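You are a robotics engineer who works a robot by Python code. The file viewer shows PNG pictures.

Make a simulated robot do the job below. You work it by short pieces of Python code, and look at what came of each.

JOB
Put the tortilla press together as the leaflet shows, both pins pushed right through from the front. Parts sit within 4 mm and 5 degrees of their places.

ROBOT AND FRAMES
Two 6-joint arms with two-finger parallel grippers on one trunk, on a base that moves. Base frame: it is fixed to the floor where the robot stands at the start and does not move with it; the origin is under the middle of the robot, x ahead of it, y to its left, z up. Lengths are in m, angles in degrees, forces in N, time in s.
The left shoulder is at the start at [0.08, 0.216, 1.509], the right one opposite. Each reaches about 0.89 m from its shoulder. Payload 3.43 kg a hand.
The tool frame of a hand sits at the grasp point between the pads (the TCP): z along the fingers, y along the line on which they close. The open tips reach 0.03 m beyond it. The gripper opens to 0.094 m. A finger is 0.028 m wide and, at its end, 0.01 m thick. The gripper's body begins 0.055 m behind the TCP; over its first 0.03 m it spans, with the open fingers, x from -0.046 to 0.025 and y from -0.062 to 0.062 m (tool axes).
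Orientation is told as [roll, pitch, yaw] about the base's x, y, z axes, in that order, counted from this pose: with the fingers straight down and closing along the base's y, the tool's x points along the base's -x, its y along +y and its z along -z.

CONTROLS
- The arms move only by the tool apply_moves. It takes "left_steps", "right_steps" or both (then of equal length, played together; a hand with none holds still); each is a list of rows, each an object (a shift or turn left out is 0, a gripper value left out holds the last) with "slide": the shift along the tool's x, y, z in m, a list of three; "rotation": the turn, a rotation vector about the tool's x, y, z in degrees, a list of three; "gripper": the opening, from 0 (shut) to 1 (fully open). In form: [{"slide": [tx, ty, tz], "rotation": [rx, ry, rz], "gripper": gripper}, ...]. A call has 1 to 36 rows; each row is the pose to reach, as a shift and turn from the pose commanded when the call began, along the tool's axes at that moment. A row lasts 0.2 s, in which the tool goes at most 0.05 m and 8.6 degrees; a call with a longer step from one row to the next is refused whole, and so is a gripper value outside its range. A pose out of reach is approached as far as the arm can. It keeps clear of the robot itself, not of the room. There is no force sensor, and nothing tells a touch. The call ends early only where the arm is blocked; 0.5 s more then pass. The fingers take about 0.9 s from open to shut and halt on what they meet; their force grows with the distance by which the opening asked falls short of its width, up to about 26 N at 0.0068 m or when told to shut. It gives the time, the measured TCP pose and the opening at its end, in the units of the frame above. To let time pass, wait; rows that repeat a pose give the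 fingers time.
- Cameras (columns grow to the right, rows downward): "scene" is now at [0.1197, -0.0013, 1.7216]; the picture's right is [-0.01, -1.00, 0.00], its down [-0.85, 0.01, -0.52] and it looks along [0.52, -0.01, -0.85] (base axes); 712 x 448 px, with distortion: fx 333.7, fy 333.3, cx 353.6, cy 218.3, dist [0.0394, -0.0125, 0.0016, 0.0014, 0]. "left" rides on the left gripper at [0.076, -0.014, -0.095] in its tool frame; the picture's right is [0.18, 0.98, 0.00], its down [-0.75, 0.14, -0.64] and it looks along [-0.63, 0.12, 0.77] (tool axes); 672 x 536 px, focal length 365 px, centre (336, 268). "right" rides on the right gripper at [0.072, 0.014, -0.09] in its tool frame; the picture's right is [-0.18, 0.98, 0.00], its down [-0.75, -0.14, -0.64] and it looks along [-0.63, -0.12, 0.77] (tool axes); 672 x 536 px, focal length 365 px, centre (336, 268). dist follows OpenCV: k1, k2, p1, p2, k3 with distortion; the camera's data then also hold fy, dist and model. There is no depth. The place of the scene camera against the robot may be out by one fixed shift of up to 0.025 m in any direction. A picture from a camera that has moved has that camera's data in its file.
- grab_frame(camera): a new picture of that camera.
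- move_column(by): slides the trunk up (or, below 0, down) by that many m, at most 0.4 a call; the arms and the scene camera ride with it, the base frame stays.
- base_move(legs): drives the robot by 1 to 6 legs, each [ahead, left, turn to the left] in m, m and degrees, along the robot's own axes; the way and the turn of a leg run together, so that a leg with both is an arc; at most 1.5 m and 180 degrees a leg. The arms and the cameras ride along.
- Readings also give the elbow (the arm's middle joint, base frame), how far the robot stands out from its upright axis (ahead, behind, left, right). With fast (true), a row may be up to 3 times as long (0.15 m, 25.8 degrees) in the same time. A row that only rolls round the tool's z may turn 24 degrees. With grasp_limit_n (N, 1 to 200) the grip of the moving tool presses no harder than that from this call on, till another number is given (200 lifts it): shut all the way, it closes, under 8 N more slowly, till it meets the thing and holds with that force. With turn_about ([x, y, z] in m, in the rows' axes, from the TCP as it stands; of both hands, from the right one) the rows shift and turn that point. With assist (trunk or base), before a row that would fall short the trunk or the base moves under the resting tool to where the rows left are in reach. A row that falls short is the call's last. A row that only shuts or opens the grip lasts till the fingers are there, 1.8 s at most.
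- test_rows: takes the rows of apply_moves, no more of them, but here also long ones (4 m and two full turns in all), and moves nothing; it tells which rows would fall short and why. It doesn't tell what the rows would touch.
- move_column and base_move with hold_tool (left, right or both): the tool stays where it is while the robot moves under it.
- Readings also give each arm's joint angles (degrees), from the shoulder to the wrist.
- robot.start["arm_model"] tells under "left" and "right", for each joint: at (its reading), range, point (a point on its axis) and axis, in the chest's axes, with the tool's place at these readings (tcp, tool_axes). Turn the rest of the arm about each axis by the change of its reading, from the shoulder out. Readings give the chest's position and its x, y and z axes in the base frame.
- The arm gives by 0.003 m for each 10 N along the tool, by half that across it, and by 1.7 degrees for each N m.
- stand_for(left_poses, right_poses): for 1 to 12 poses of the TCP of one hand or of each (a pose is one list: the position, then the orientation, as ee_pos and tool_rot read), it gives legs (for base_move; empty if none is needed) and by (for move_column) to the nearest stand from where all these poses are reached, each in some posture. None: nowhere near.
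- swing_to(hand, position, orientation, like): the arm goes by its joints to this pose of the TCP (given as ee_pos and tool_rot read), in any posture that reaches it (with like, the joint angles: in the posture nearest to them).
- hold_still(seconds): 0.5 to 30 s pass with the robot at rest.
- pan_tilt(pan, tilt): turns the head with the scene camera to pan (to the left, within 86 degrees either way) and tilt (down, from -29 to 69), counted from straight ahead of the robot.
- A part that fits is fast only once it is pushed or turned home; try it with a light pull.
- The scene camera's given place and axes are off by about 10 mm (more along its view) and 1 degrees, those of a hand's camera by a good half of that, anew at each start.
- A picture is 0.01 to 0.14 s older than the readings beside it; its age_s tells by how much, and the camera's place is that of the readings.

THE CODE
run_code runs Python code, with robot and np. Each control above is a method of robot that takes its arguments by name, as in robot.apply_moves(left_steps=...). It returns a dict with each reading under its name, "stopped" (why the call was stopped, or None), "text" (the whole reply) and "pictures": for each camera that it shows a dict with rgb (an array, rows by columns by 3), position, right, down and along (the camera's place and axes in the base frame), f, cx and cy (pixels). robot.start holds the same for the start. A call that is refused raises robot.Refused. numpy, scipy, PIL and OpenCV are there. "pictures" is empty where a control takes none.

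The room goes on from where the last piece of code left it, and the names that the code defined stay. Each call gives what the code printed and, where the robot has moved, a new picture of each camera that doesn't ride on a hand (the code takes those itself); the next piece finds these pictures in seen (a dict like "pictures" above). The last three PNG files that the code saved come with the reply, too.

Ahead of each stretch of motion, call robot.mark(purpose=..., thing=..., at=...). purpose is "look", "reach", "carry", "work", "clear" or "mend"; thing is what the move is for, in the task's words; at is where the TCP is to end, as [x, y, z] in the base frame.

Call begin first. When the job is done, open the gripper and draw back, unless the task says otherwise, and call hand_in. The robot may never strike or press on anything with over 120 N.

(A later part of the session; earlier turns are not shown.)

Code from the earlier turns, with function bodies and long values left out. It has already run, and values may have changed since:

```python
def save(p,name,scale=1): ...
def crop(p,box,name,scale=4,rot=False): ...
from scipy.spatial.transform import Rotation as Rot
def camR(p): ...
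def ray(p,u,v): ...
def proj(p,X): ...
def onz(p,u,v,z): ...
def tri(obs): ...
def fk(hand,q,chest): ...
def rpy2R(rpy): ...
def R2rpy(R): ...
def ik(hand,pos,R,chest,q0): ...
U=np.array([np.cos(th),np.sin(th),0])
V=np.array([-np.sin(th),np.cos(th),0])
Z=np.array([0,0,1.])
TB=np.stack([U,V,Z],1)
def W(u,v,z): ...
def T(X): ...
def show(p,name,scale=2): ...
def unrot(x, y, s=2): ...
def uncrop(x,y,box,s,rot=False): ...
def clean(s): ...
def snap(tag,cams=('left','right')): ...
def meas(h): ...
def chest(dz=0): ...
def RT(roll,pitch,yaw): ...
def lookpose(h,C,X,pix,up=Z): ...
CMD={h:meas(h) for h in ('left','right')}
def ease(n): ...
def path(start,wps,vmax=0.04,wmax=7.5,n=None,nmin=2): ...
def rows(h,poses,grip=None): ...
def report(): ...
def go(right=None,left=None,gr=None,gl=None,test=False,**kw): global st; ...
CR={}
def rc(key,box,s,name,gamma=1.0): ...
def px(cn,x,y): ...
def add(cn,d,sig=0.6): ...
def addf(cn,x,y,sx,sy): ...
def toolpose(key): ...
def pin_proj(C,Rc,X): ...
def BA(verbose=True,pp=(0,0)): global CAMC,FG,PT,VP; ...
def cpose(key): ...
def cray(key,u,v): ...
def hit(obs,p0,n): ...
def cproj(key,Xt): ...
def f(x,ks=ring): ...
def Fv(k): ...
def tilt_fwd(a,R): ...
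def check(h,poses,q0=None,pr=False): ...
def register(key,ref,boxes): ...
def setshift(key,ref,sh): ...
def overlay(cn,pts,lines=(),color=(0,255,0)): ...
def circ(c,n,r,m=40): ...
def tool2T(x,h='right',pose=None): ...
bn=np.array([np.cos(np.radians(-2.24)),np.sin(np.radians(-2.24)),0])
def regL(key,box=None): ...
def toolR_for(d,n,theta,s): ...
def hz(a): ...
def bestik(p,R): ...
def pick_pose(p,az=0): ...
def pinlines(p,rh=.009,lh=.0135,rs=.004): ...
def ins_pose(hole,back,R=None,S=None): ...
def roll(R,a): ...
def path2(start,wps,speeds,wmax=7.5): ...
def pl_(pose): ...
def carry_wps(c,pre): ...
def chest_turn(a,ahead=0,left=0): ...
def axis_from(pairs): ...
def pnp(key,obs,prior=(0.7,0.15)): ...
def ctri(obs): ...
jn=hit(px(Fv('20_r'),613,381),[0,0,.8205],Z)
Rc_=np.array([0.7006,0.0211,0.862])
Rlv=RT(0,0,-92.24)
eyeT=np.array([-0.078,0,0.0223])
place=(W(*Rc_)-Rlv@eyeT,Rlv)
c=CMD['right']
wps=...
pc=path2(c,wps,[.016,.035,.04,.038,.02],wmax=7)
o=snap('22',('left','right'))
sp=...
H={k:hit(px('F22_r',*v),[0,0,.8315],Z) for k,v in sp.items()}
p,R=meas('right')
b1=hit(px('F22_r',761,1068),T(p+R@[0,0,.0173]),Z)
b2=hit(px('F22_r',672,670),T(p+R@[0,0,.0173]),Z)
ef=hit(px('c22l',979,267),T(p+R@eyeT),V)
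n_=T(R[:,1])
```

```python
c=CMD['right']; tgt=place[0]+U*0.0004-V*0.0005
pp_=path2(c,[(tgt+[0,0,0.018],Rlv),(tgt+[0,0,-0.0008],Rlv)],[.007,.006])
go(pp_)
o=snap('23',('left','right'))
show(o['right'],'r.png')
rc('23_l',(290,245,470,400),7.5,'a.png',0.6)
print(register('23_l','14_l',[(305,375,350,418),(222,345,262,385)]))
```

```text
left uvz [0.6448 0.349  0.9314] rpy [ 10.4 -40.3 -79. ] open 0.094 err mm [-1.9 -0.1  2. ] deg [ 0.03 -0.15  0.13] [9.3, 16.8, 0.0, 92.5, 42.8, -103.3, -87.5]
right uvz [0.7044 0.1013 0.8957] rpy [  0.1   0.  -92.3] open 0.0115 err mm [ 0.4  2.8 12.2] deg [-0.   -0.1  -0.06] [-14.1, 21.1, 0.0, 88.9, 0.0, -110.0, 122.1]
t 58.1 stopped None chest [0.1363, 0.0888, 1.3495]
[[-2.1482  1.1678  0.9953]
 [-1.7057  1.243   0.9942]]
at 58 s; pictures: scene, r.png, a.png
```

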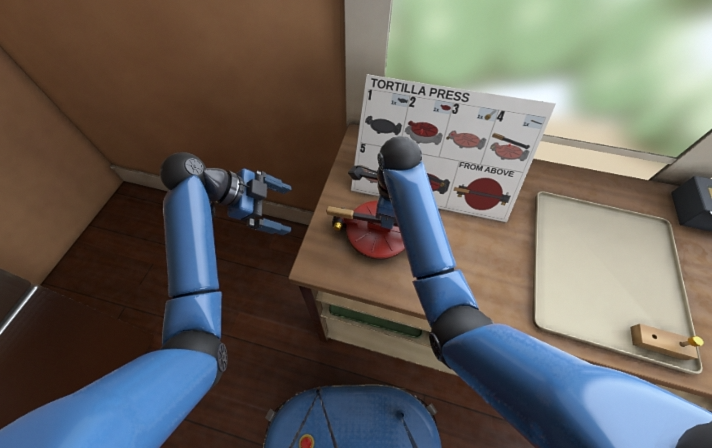

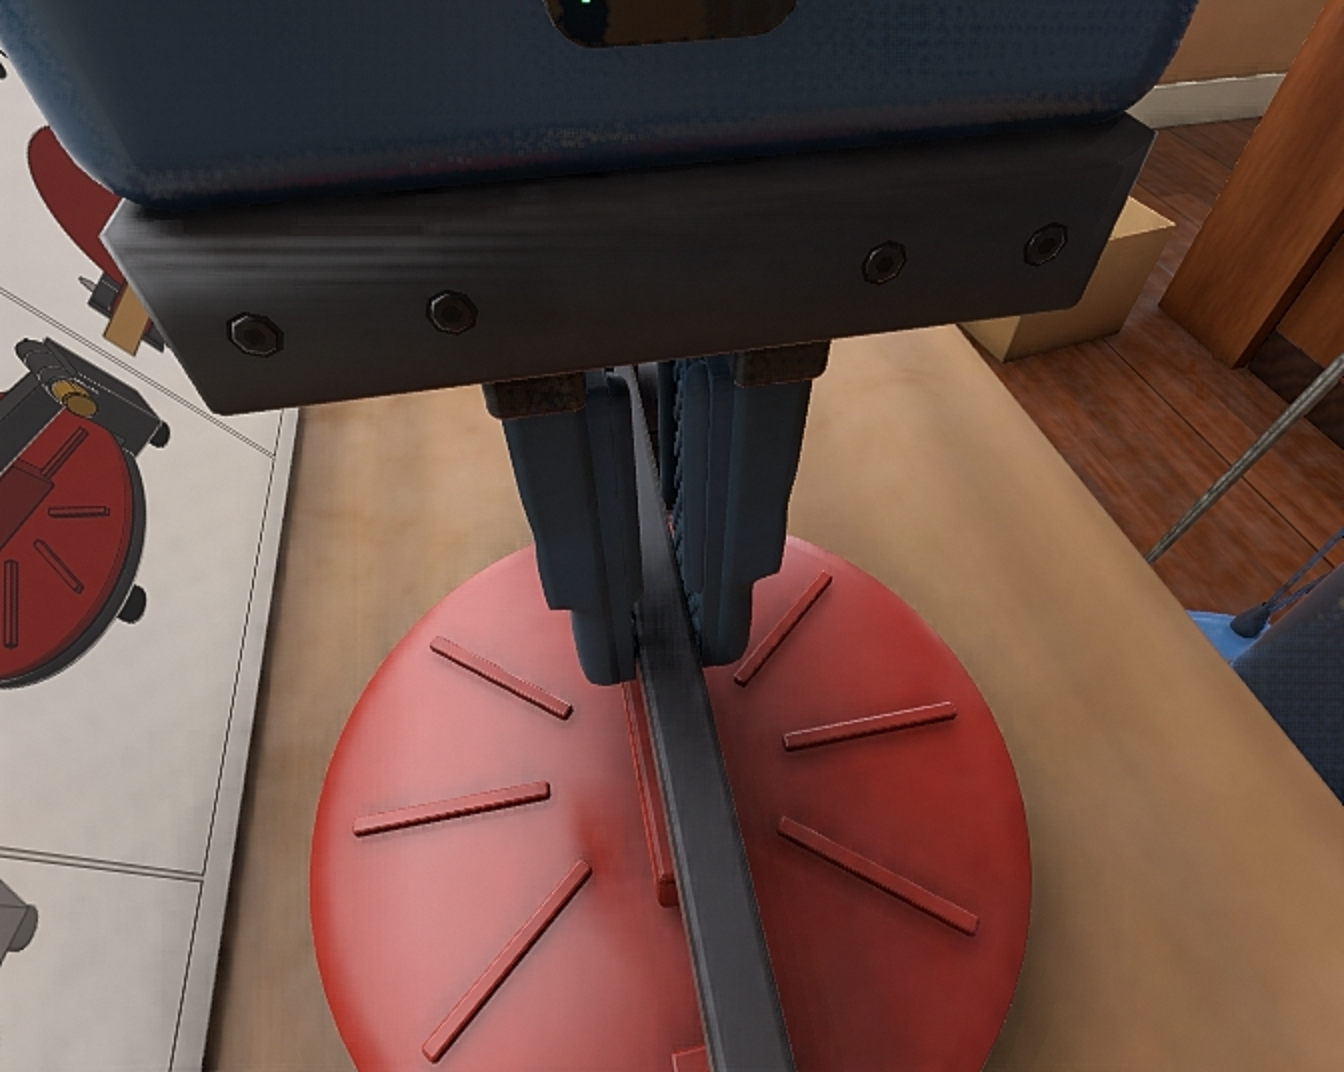

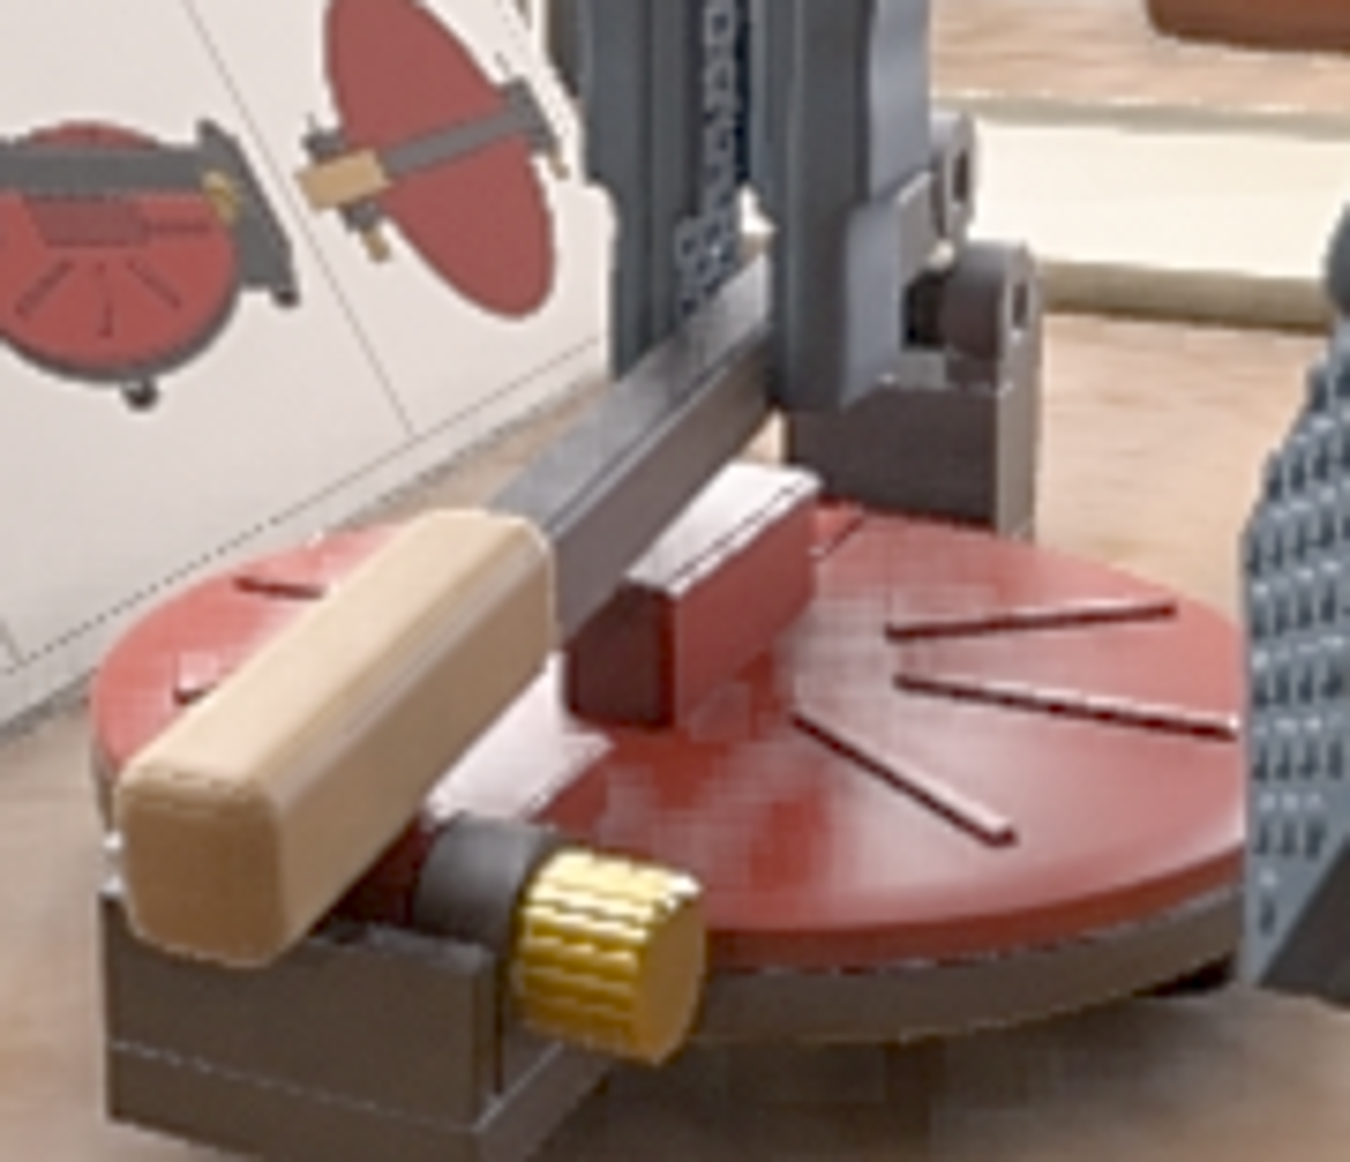

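```python
CR['c23l']=CR['a']
pnp('23_l',[(PT['Rh'],px('c23l',1020,295)),(PT['RpTf'],px('c23l',998,388)),(PT['LwBf'],px('c23l',481,1195))][:2]+[(PT['LwTf'],px('c23l',483,975)),(PT['LwTb'],px('c23l',103,897))])
rc('23_l',(385,245,445,320),16,'b.png',0.6)
rc('23_r',(305,175,345,245),16,'c.png',0.5)
rc('0_l',(350,340,400,415),16,'d.png',0.6)
print(hit(px('c23l',957,178),[0,0.0225,0],V))
```

```text
pnp [ 0.09 -0.21 -0.17  0.17  0.05 -0.14] [-0.  -1.2 -0.7 -0.2  1.1  0.9 -0.8 -0.2]
[0.6528 0.1974 0.9118]
at 58 s; pictures: b.png, c.png, d.png
```

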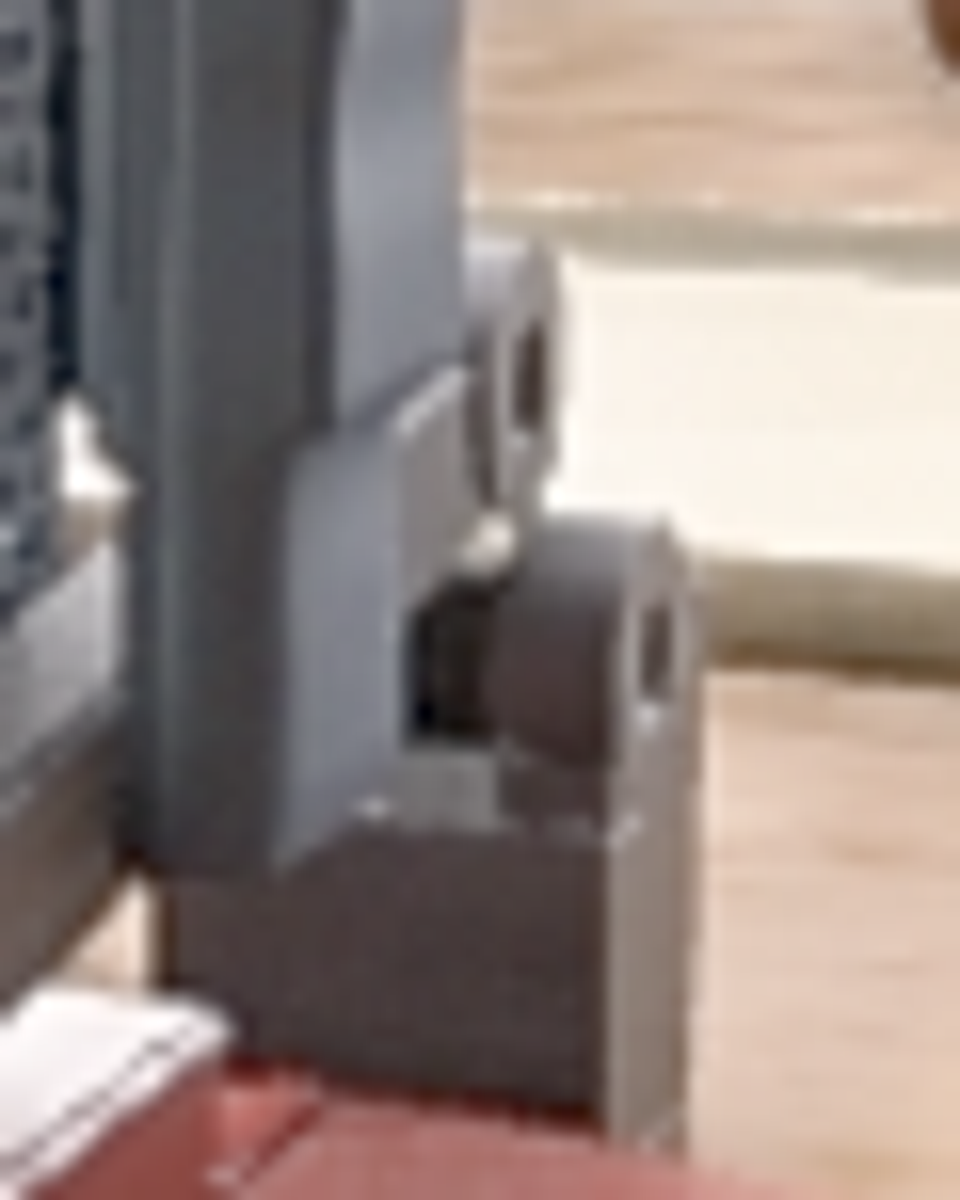

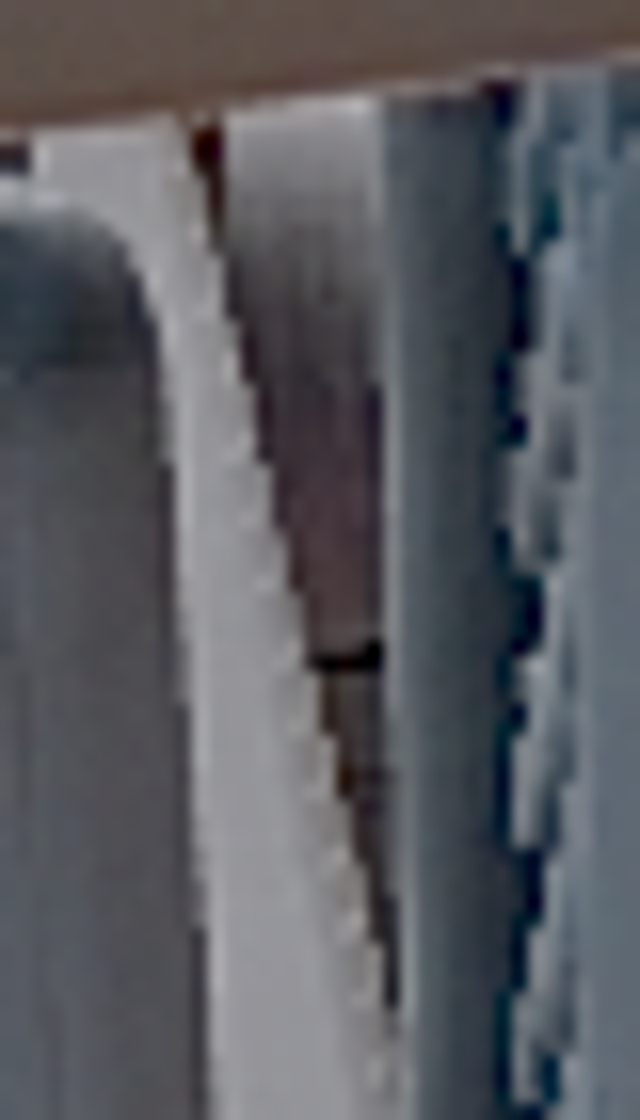

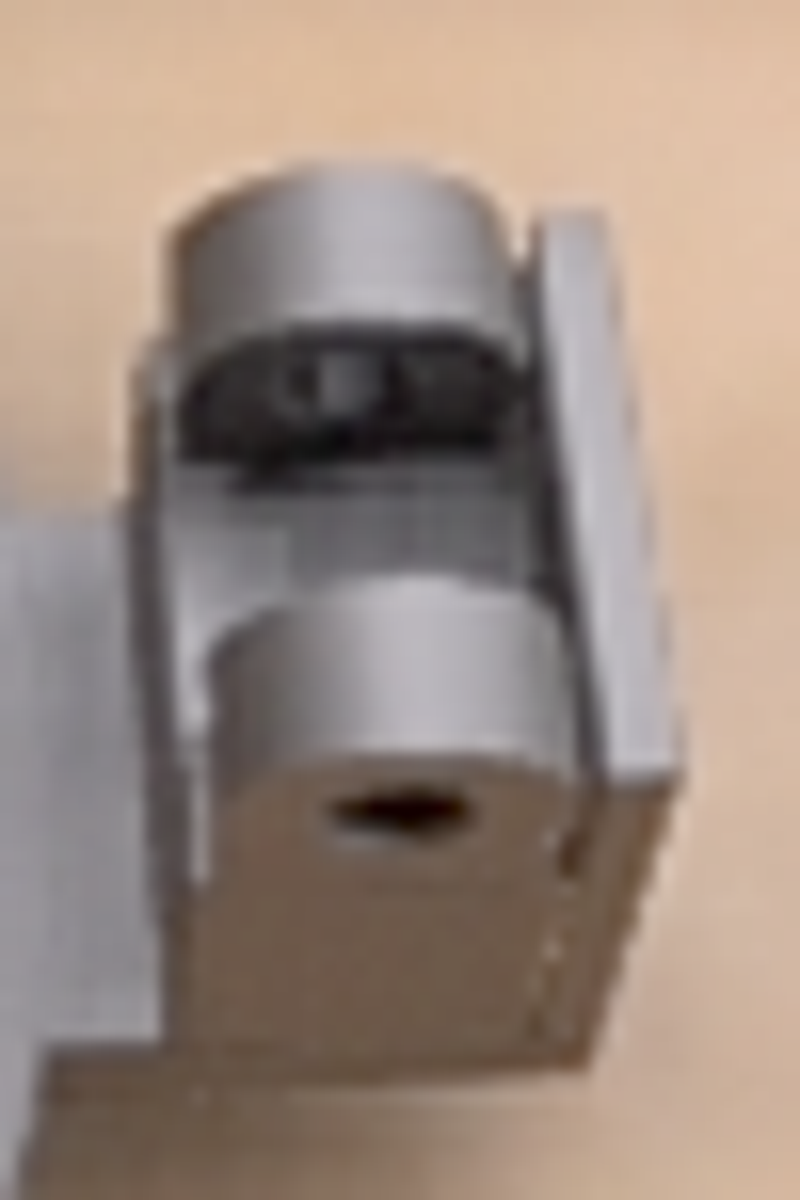

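```python
for nm,q in [('back far',(360,161)),('back near',(370,325)),('front far',(415,577)),('front near',(410,755))]:
    print(nm,hit(px('d',*q),[0,0,.8725],Z))
Vt=np.array([0,1.,0])
print('eye hole',hit(px('b',528,385),[0,0.0235,0],Vt),'fork hole',hit(px('b',655,655),[0,0.0218,0],Vt))
Fv('23_r')
sp={'No':(355,827),'Ni':(548,789),'Si':(785,743),'So':(955,709),'NEo':(434,642),'NEi':(569,712),'SEi':(738,680),'SEo':(828,576),'NWi':(586,864),'SWi':(781,823),'SWo':(976,925),'NWo':(429,1055)}
lc=np.array([.7045,.1207,.8315]); LS={}
for k,a in dict(N=0,NW=45,W=90,SW=135,S=180,SE=225,E=270,NE=315).items():
    LS[k+'o']=lc+hz(a-2.24)*0.0714; LS[k+'i']=lc+hz(a-2.24)*0.0287
pnp('23_r',[(LS[k],px('F23_r',*v)) for k,v in sp.items()])
p,R=VP['23_r']; print('tcp',T(p),R2rpy(TB.T@R),'eye y=0',T(p+R@[-.078,0,.0125]))
sp2={'No':(377,857),'Ni':(556,821),'Si':(779,778),'So':(937,747),'NEo':(448,679),'NEi':(576,748),'SEi':(735,717),'SEo':(819,618),'NWi':(592,894),'SWi':(775,856),'SWo':(951,955)}
pnp('22_r',[(LS[k],px('F22_r',*v)) for k,v in sp2.items()])
p,R=VP['22_r']; print('tcp',T(p),R2rpy(TB.T@R),'eye',T(p+R@eyeT))
print('ear inner edge in 23_r',[hit(px('c',222,130),[0,0,z],Z) for z in (.868,.871,.873)])
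print('bar edge in 23_r',hit(px('c',190,130),[0,0,.888],Z))
```

```text
back far [0.7197 0.0199 0.8725]
back near [0.709  0.0207 0.8725]
front far [0.693  0.0202 0.8725]
front near [0.6825 0.022  0.8725]
eye hole [0.6928 0.0235 0.8819] fork hole [0.6831 0.0218 0.8613]
pnp [-3.42  3.31 -0.38 -2.37 -0.81 -0.09] [ -0.4   5.1   2.4   4.3   0.1   5.1   3.2   3.8 -17.8  16.4  -3.9  10.5   7.9   7.4  22.1  10.2  -6.2  -2.9   5.7  -5.5   9.1 -23.7 -18.  -16.5]
tcp [0.702  0.1054 0.8953] [  0.3688  -2.4849 -92.3952] eye y=0 [0.6988 0.027  0.8862]
pnp [-1.39  2.71  1.29 -1.18 -0.21 -1.15] [ -2.1  -2.6  -1.1  -1.1  -0.9   3.    2.4   4.6 -15.7  13.2  -4.7   7.4   6.9   5.5  20.7  12.6 -10.6  -7.1   3.2  -6.7   3.6 -19.9]
tcp [0.7026 0.1028 0.913 ] [ -0.2519  -1.693  -93.1504] eye [0.6981 0.0243 0.893 ]
ear inner edge in 23_r [array([0.6879, 0.0143, 0.868 ]), array([0.6886, 0.0186, 0.871 ]), array([0.6891, 0.0215, 0.873 ])]
bar edge in 23_r [0.6936 0.0429 0.888 ]
at 58 s; pictures: none, as the robot has not moved
```

```python
opp=dict(N='S',NW='SE',W='E',SW='NE',S='N',SE='NW',E='W',NE='SW')
c_old=(PT['No']+PT['So']+PT['Ni']+PT['Si'])/4
Rz=Rot.from_euler('z',180.5,degrees=True).as_matrix(); LS={}
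for k in opp:
    for e in 'io':
        if opp[k]+e in PT:
            X=Rz@(PT[opp[k]+e]-c_old)+lc; X[2]=.8315; LS[k+e]=X
for key,s_ in (('22_r',sp2),('23_r',sp)):
    pnp(key,[(LS[k],px('F'+key,*v)) for k,v in s_.items()])
    p,R=VP[key]; print('tcp',T(p),R2rpy(TB.T@R),'eye',T(p+R@(eyeT if key=='22_r' else [-.078,0,.0125])))
print('ear inner edge in 23_r',[hit(px('c',222,130),[0,0,z],Z) for z in (.868,.871,.873)])
print('ear foot line',[hit(px('c',345,660),[0,0,z],Z) for z in (.851,.856)])
```

```text
pnp [-1.05  1.15  1.43  0.    0.07 -0.19] [-0.6  2.2 -0.1  0.3  0.8  0.5  1.2 -0.1 -1.2  0.7  1.7  0.7 -0.4 -1.2  0.5  2.6 -0.7 -2.4  1.  -1.7 -2.4 -0.8]
tcp [0.7025 0.1012 0.9131] [ -0.2682  -0.4815 -92.185 ] eye [0.6994 0.0231 0.8915]
pnp [-2.1   0.2  -0.26 -0.08  0.08 -0.3 ] [-0.8  0.9  0.2  0.3 -0.6  1.4  1.6  0.4  0.3  0.1  1.8 -0.1 -1.1 -0.5  2.   1.9 -1.4 -3.8 -1.2 -2.4 -1.4 -2.2  0.5  3.9]
tcp [0.7025 0.1021 0.8954] [  0.0099  -0.057  -92.598 ] eye [0.6989 0.0241 0.883 ]
ear inner edge in 23_r [array([0.6888, 0.0171, 0.868 ]), array([0.6895, 0.021 , 0.871 ]), array([0.6899, 0.0237, 0.873 ])]
ear foot line [array([0.687 , 0.0274, 0.851 ]), array([0.6881, 0.0329, 0.856 ])]
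at 58 s; pictures: none, as the robot has not moved
```

```python
robot.mark(purpose='mend',thing='lever of the tortilla press',at=list(W(0.7055,0.098,0.8835)))
c=CMD['right']
pp_=path2(c,[(W(0.7040,0.0985,0.896),Rlv),(W(0.7056,0.098,0.8985),Rlv)],[.006,.003])
go(pp_)
o=snap('24',('left','right'))
show(o['right'],'r.png'); Fv('24_r')
rc('24_l',(385,245,445,320),16,'b.png',0.6)
rc('24_r',(305,175,345,245),16,'c.png',0.5)
print(register('24_l','14_l',[(305,388,350,418),(222,345,262,385)]))
```

```text
left uvz [0.648  0.3488 0.9289] rpy [ 10.3 -40.2 -78.9] open 0.094 err mm [ 1.4 -0.4 -0.5] deg [ 0.11 -0.06  0.16] [9.3, 16.9, 0.0, 92.6, 42.8, -103.4, -87.4]
right uvz [0.7051 0.0994 0.8984] rpy [  0.   -0.2 -92.3] open 0.0114 err mm [-0.5  1.4 -0.1] deg [-0.2   0.01 -0.06] [-14.1, 21.1, 0.0, 89.9, -0.2, -111.1, 122.0]
t 59.2 stopped None chest [0.1397, 0.0894, 1.3494]
[[0.0005 0.3659 0.9973]
 [0.0216 0.3552 0.9956]]
at 59 s; pictures: scene, r.png, b.png, c.png
```

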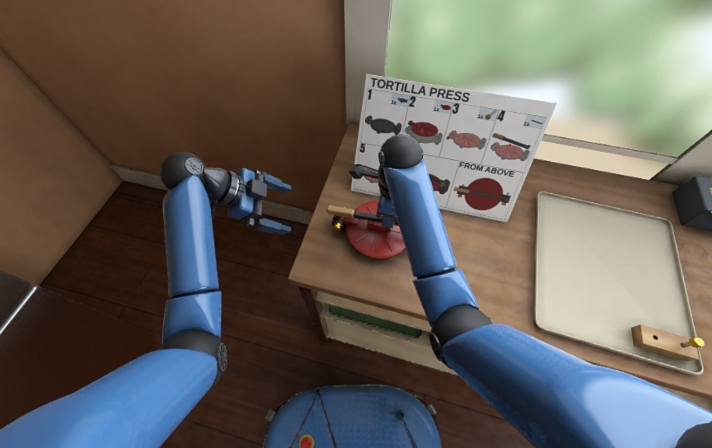

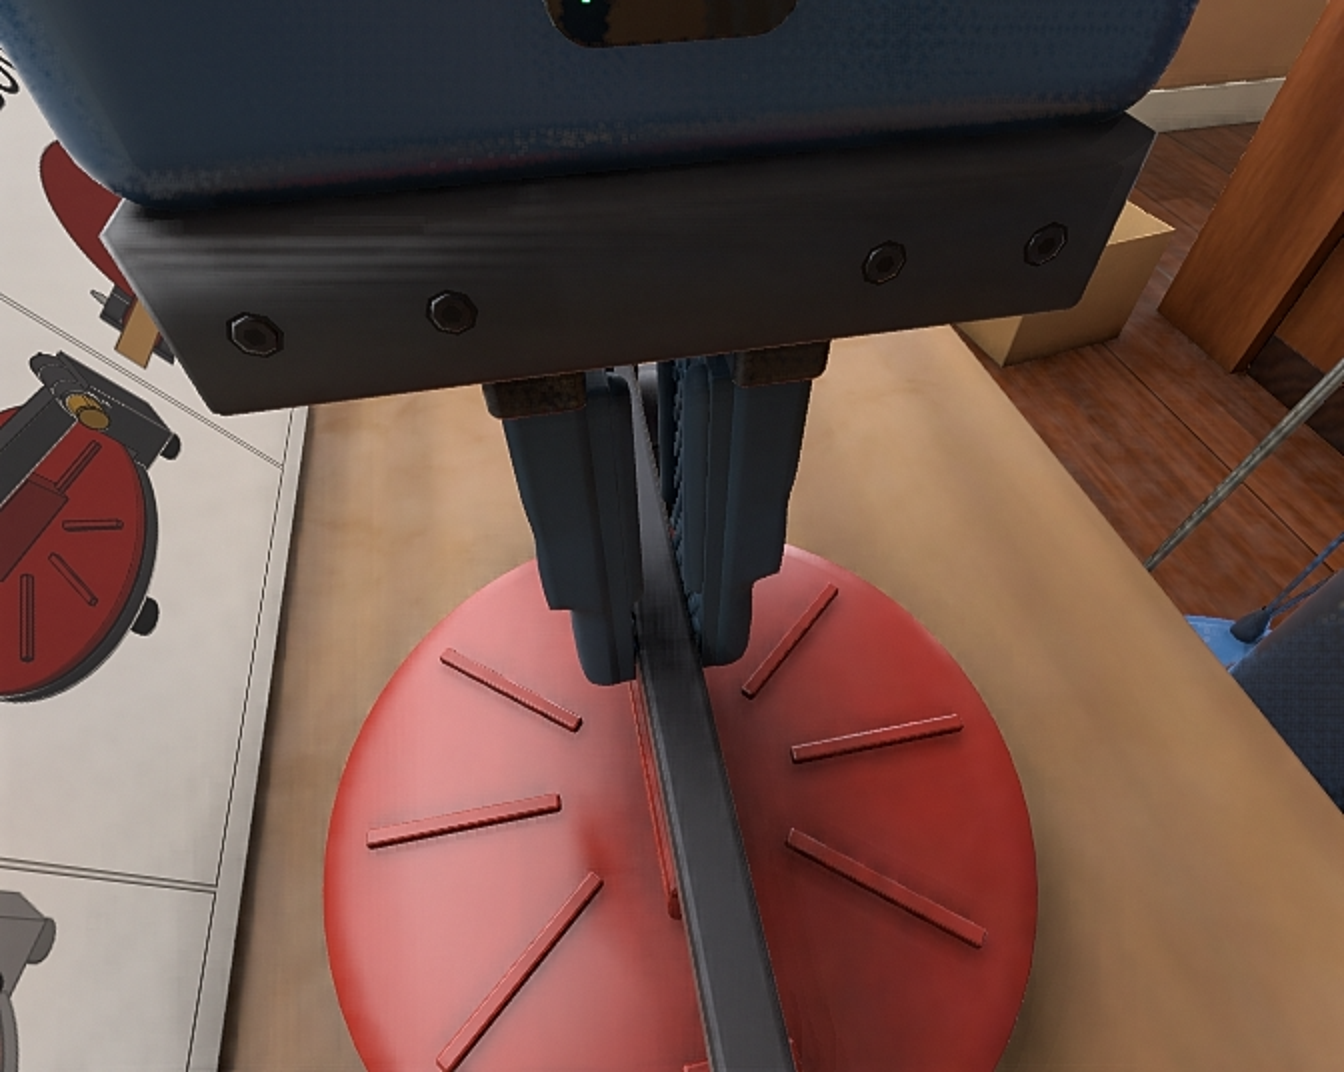

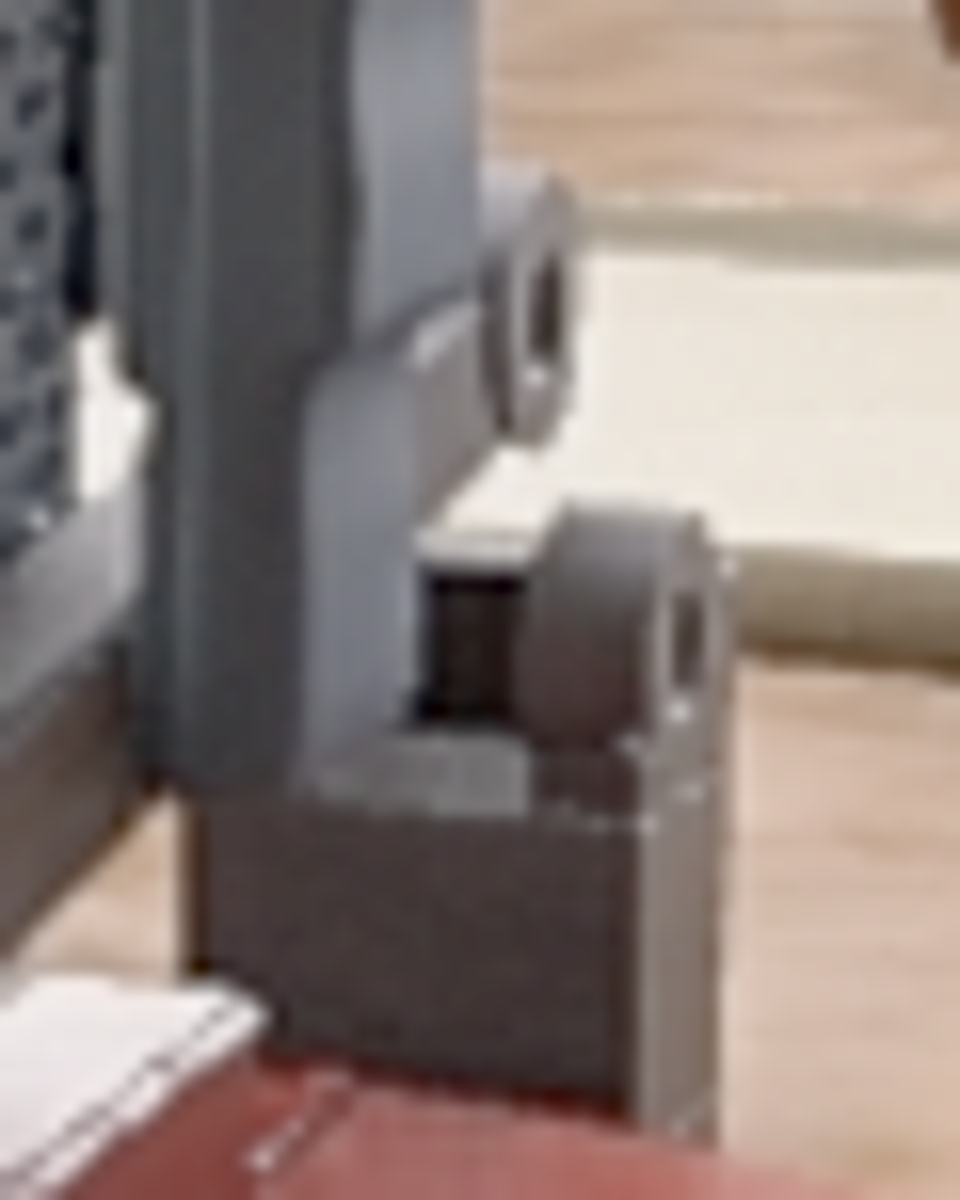

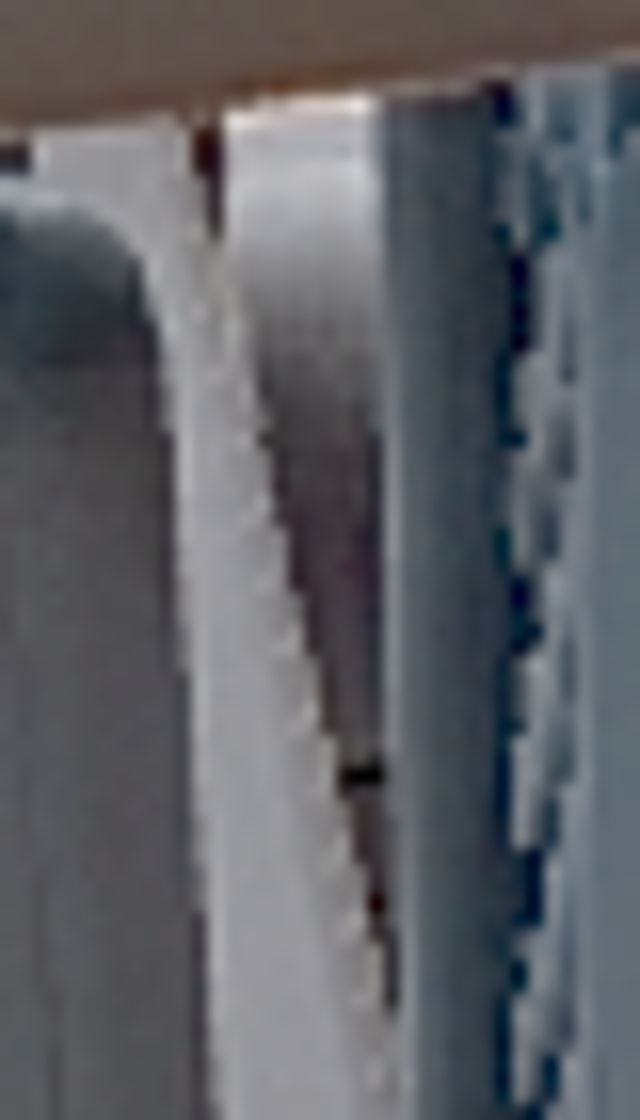

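```python
sp3={'No':(369,839),'Ni':(559,801),'Si':(793,755),'So':(961,721),'NEo':(444,654),'NEi':(579,724),'SEi':(746,693),'SEo':(834,588),'NWi':(597,876),'SWi':(789,835),'SWo':(983,938)}
pnp('24_r',[(LS[k],px('F24_r',*v)) for k,v in sp3.items()],prior=(1.2,.15))
p,R=VP['24_r']; print('tcp',T(p),R2rpy(TB.T@R),'eye',T(p+R@[-.0785,0,.0125]))
for key,s_ in (('22_r',sp2),('23_r',sp)):
    pnp(key,[(LS[k],px('F'+key,*v)) for k,v in s_.items()],prior=(1.2,.15))
    p,R=VP[key]; print(key,'tcp',T(p),R2rpy(TB.T@R),'eye',T(p+R@(eyeT if key=='22_r' else [-.0785,0,.0125])))
rc('16_r',(300,340,400,470),10,'a.png',0.55)
```

```text
pnp [-1.21  0.98  1.1  -0.07 -0.08 -0.13] [-0.6  2.2  0.4  0.9 -0.2  1.3  1.9 -0.1 -1.1  0.5  1.8  0.2 -0.8  0.4  1.6  1.5 -1.1 -2.9 -1.2 -2.2 -0.4 -1. ]
tcp [0.7042 0.1006 0.8995] [  0.0582  -0.2869 -92.4327] eye [0.7009 0.0221 0.8874]
pnp [-1.12  1.27  1.61 -0.04  0.03 -0.18] [-0.9  2.2 -0.1  0.3  0.9  0.5  1.4 -0.1 -1.4  0.5  1.7  0.6 -0.3 -1.2  0.6  2.5 -0.7 -2.3  1.1 -1.7 -2.1 -0.6]
22_r tcp [0.7024 0.1013 0.9133] [ -0.2368  -0.5339 -92.1768] eye [0.6994 0.0232 0.8917]
pnp [-2.18  0.21 -0.26 -0.08  0.02 -0.29] [-0.8  0.8  0.3  0.3 -0.6  1.5  1.6  0.5  0.3  0.   1.9 -0.1 -1.  -0.4  2.   2.  -1.3 -3.8 -1.1 -2.4 -1.4 -2.1  0.6  3.9]
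23_r tcp [0.7024 0.1021 0.8954] [  0.0636  -0.0726 -92.5906] eye [0.6988 0.0237 0.883 ]
at 59 s; pictures: a.png
```

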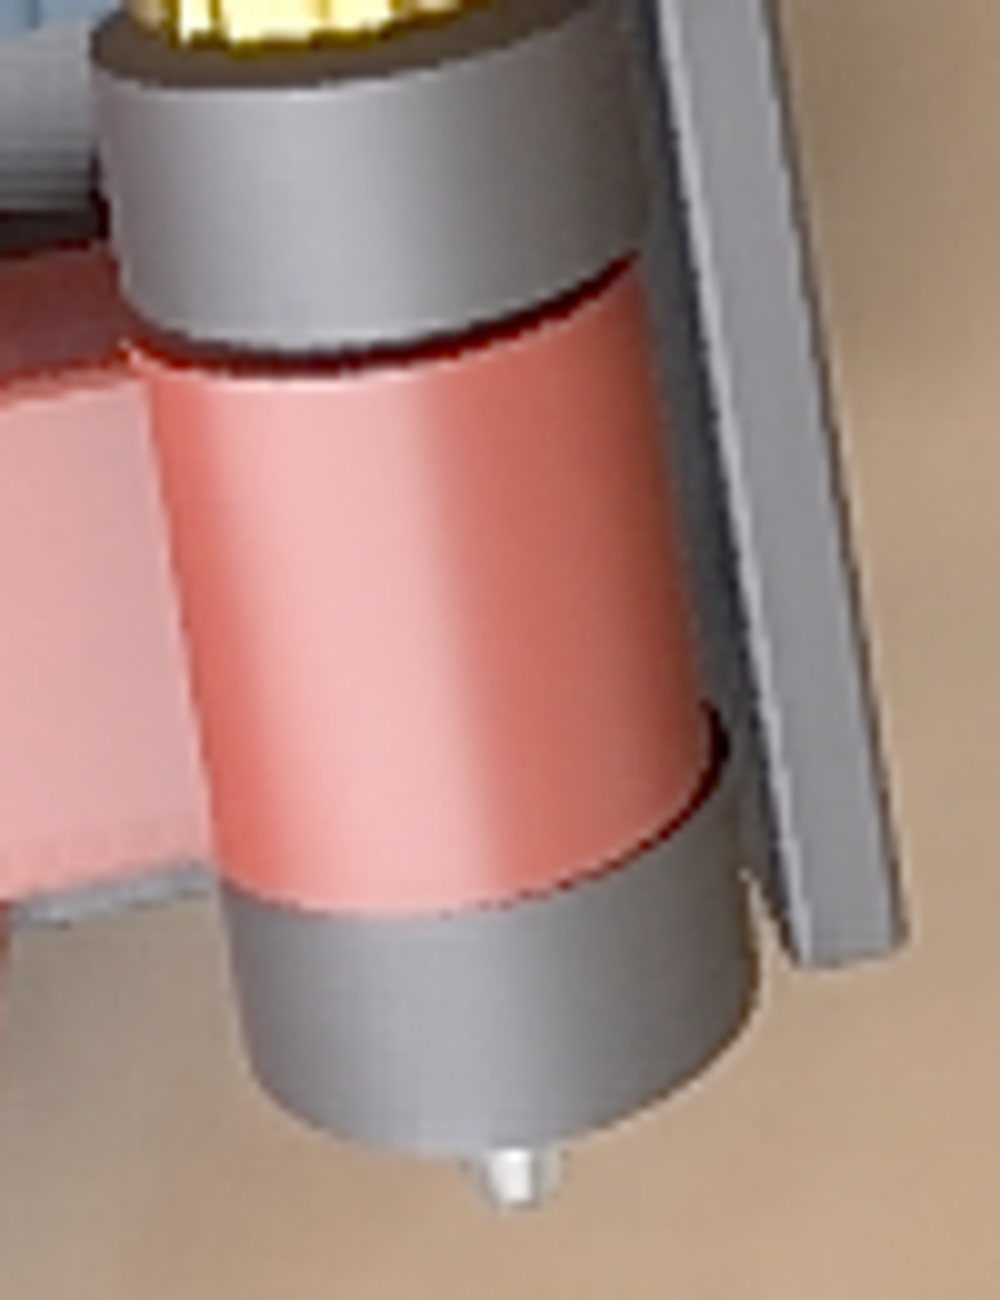

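```python
c=CMD['right']
go(path(c,[(W(0.7056,0.0978,0.8915),Rlv)],vmax=0.003,nmin=3))
o=snap('25',('left','right'))
rc('25_l',(385,245,445,320),16,'b.png',0.6)
rc('25_l',(290,245,470,400),7.5,'a.png',0.6)
```

```text
left uvz [0.6458 0.3494 0.93  ] rpy [ 10.3 -40.2 -78.9] open 0.094 err mm [-0.9  0.2  0.6] deg [ 0.11 -0.06  0.16] [9.3, 16.9, 0.0, 92.6, 42.8, -103.4, -87.5]
right uvz [0.7053 0.0982 0.8934] rpy [  0.2   0.7 -92.2] open 0.0114 err mm [-0.3  0.4  1.9] deg [ 0.69 -0.23  0.04] [-13.7, 20.7, 0.0, 89.6, 0.7, -109.8, 121.8]
t 60.1 stopped None chest [0.1396, 0.0887, 1.3482]
at 60 s; pictures: scene, b.png, a.png
```

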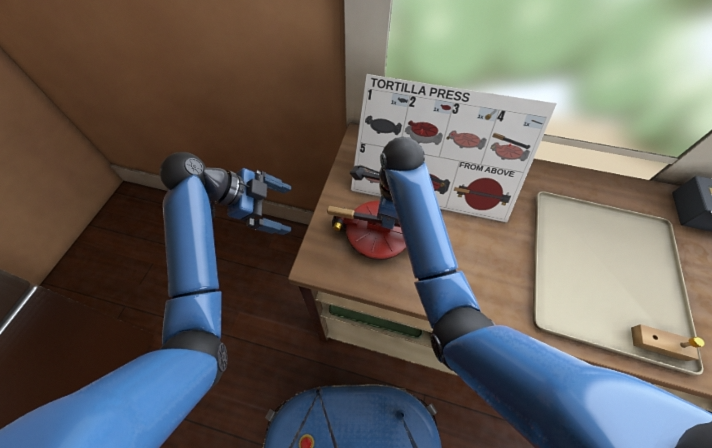

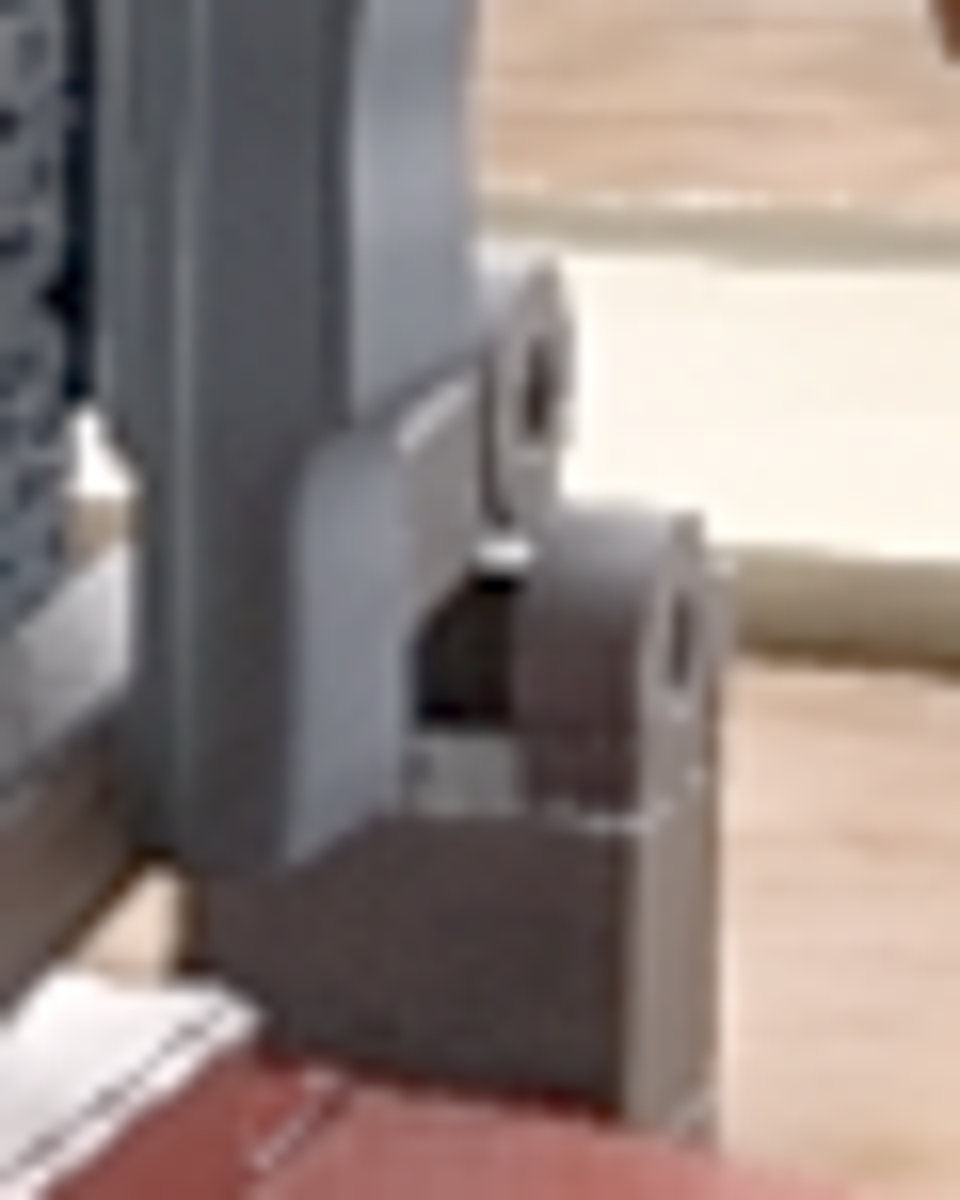

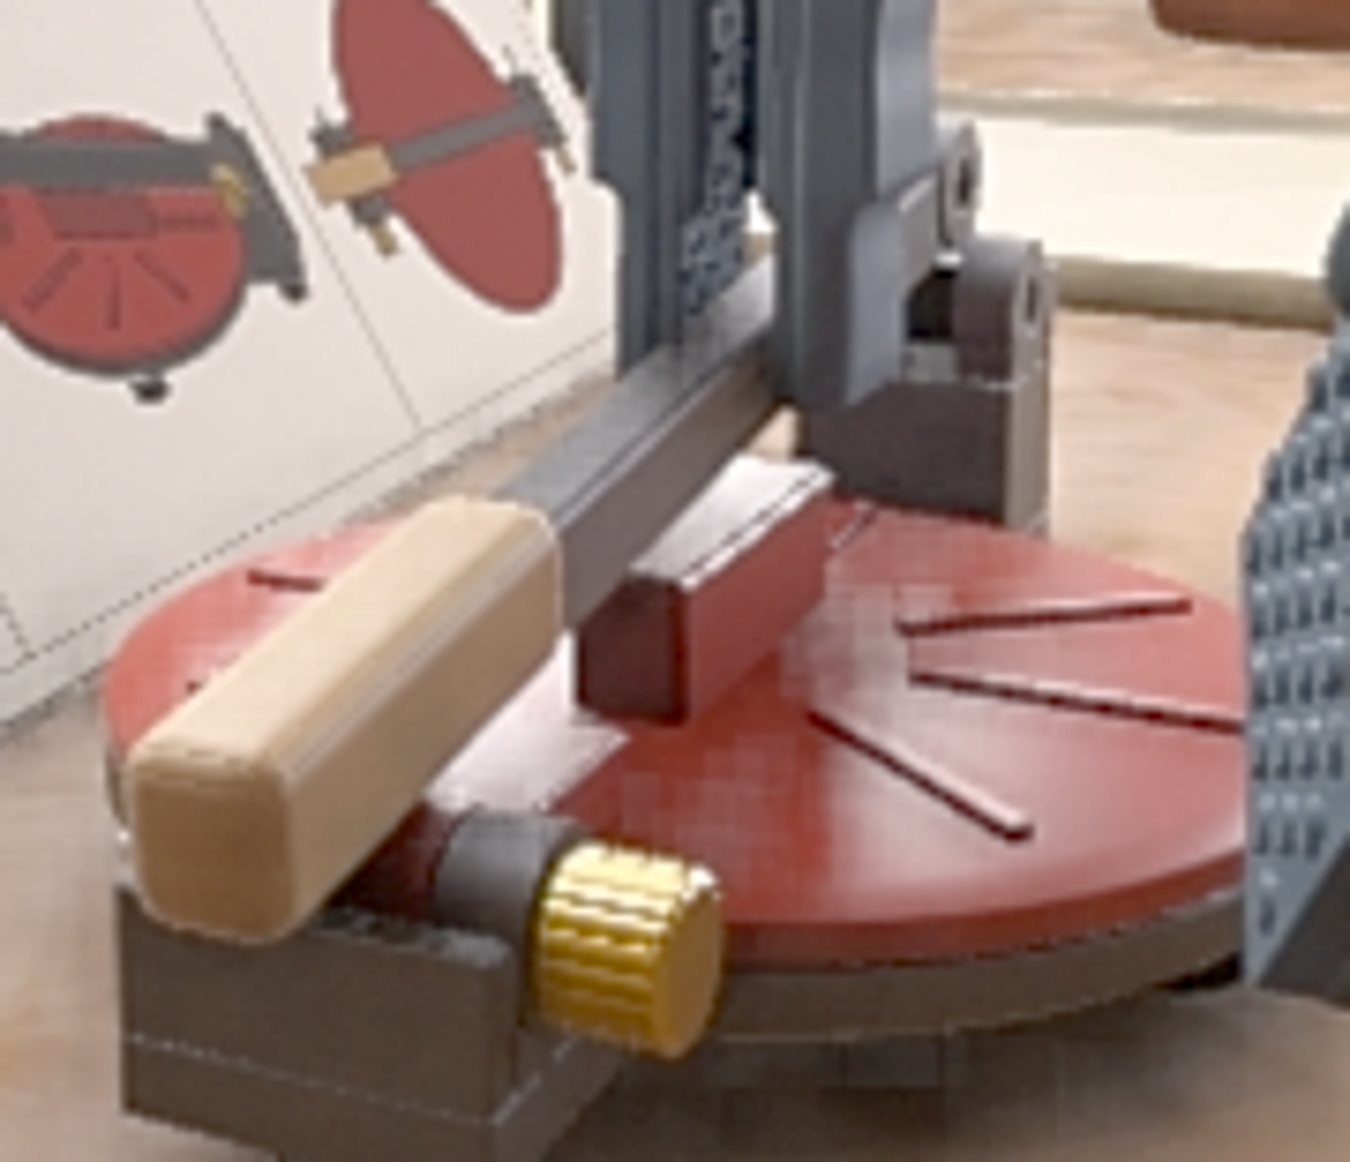

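```python
c=CMD['right']
robot.mark(purpose='carry',thing='lever of the tortilla press',at=list(W(0.7056,0.098,0.883)))
go(path(c,[(W(0.7054,0.0982,0.883),Rlv)],vmax=0.003,nmin=3))
o=snap('26',('left','right'))
rc('26_l',(385,245,445,320),16,'b.png',0.6)
rc('26_l',(290,245,470,400),7.5,'a.png',0.6)
show(o['right'],'r.png')
```

```text
left uvz [0.6457 0.3491 0.9302] rpy [ 10.3 -40.3 -78.8] open 0.094 err mm [-1.  -0.   0.8] deg [ 0.01 -0.07  0.26] [9.3, 16.9, 0.0, 92.6, 42.8, -103.4, -87.5]
right uvz [0.7057 0.0995 0.8861] rpy [  0.1   0.6 -92.3] open 0.0115 err mm [0.3 1.3 3.1] deg [ 0.6  -0.12 -0.06] [-13.7, 20.4, 0.0, 88.6, 0.5, -108.6, 121.9]
t 61.1 stopped None chest [0.1394, 0.0883, 1.3482]
at 61 s; pictures: scene, b.png, a.png, r.png
```

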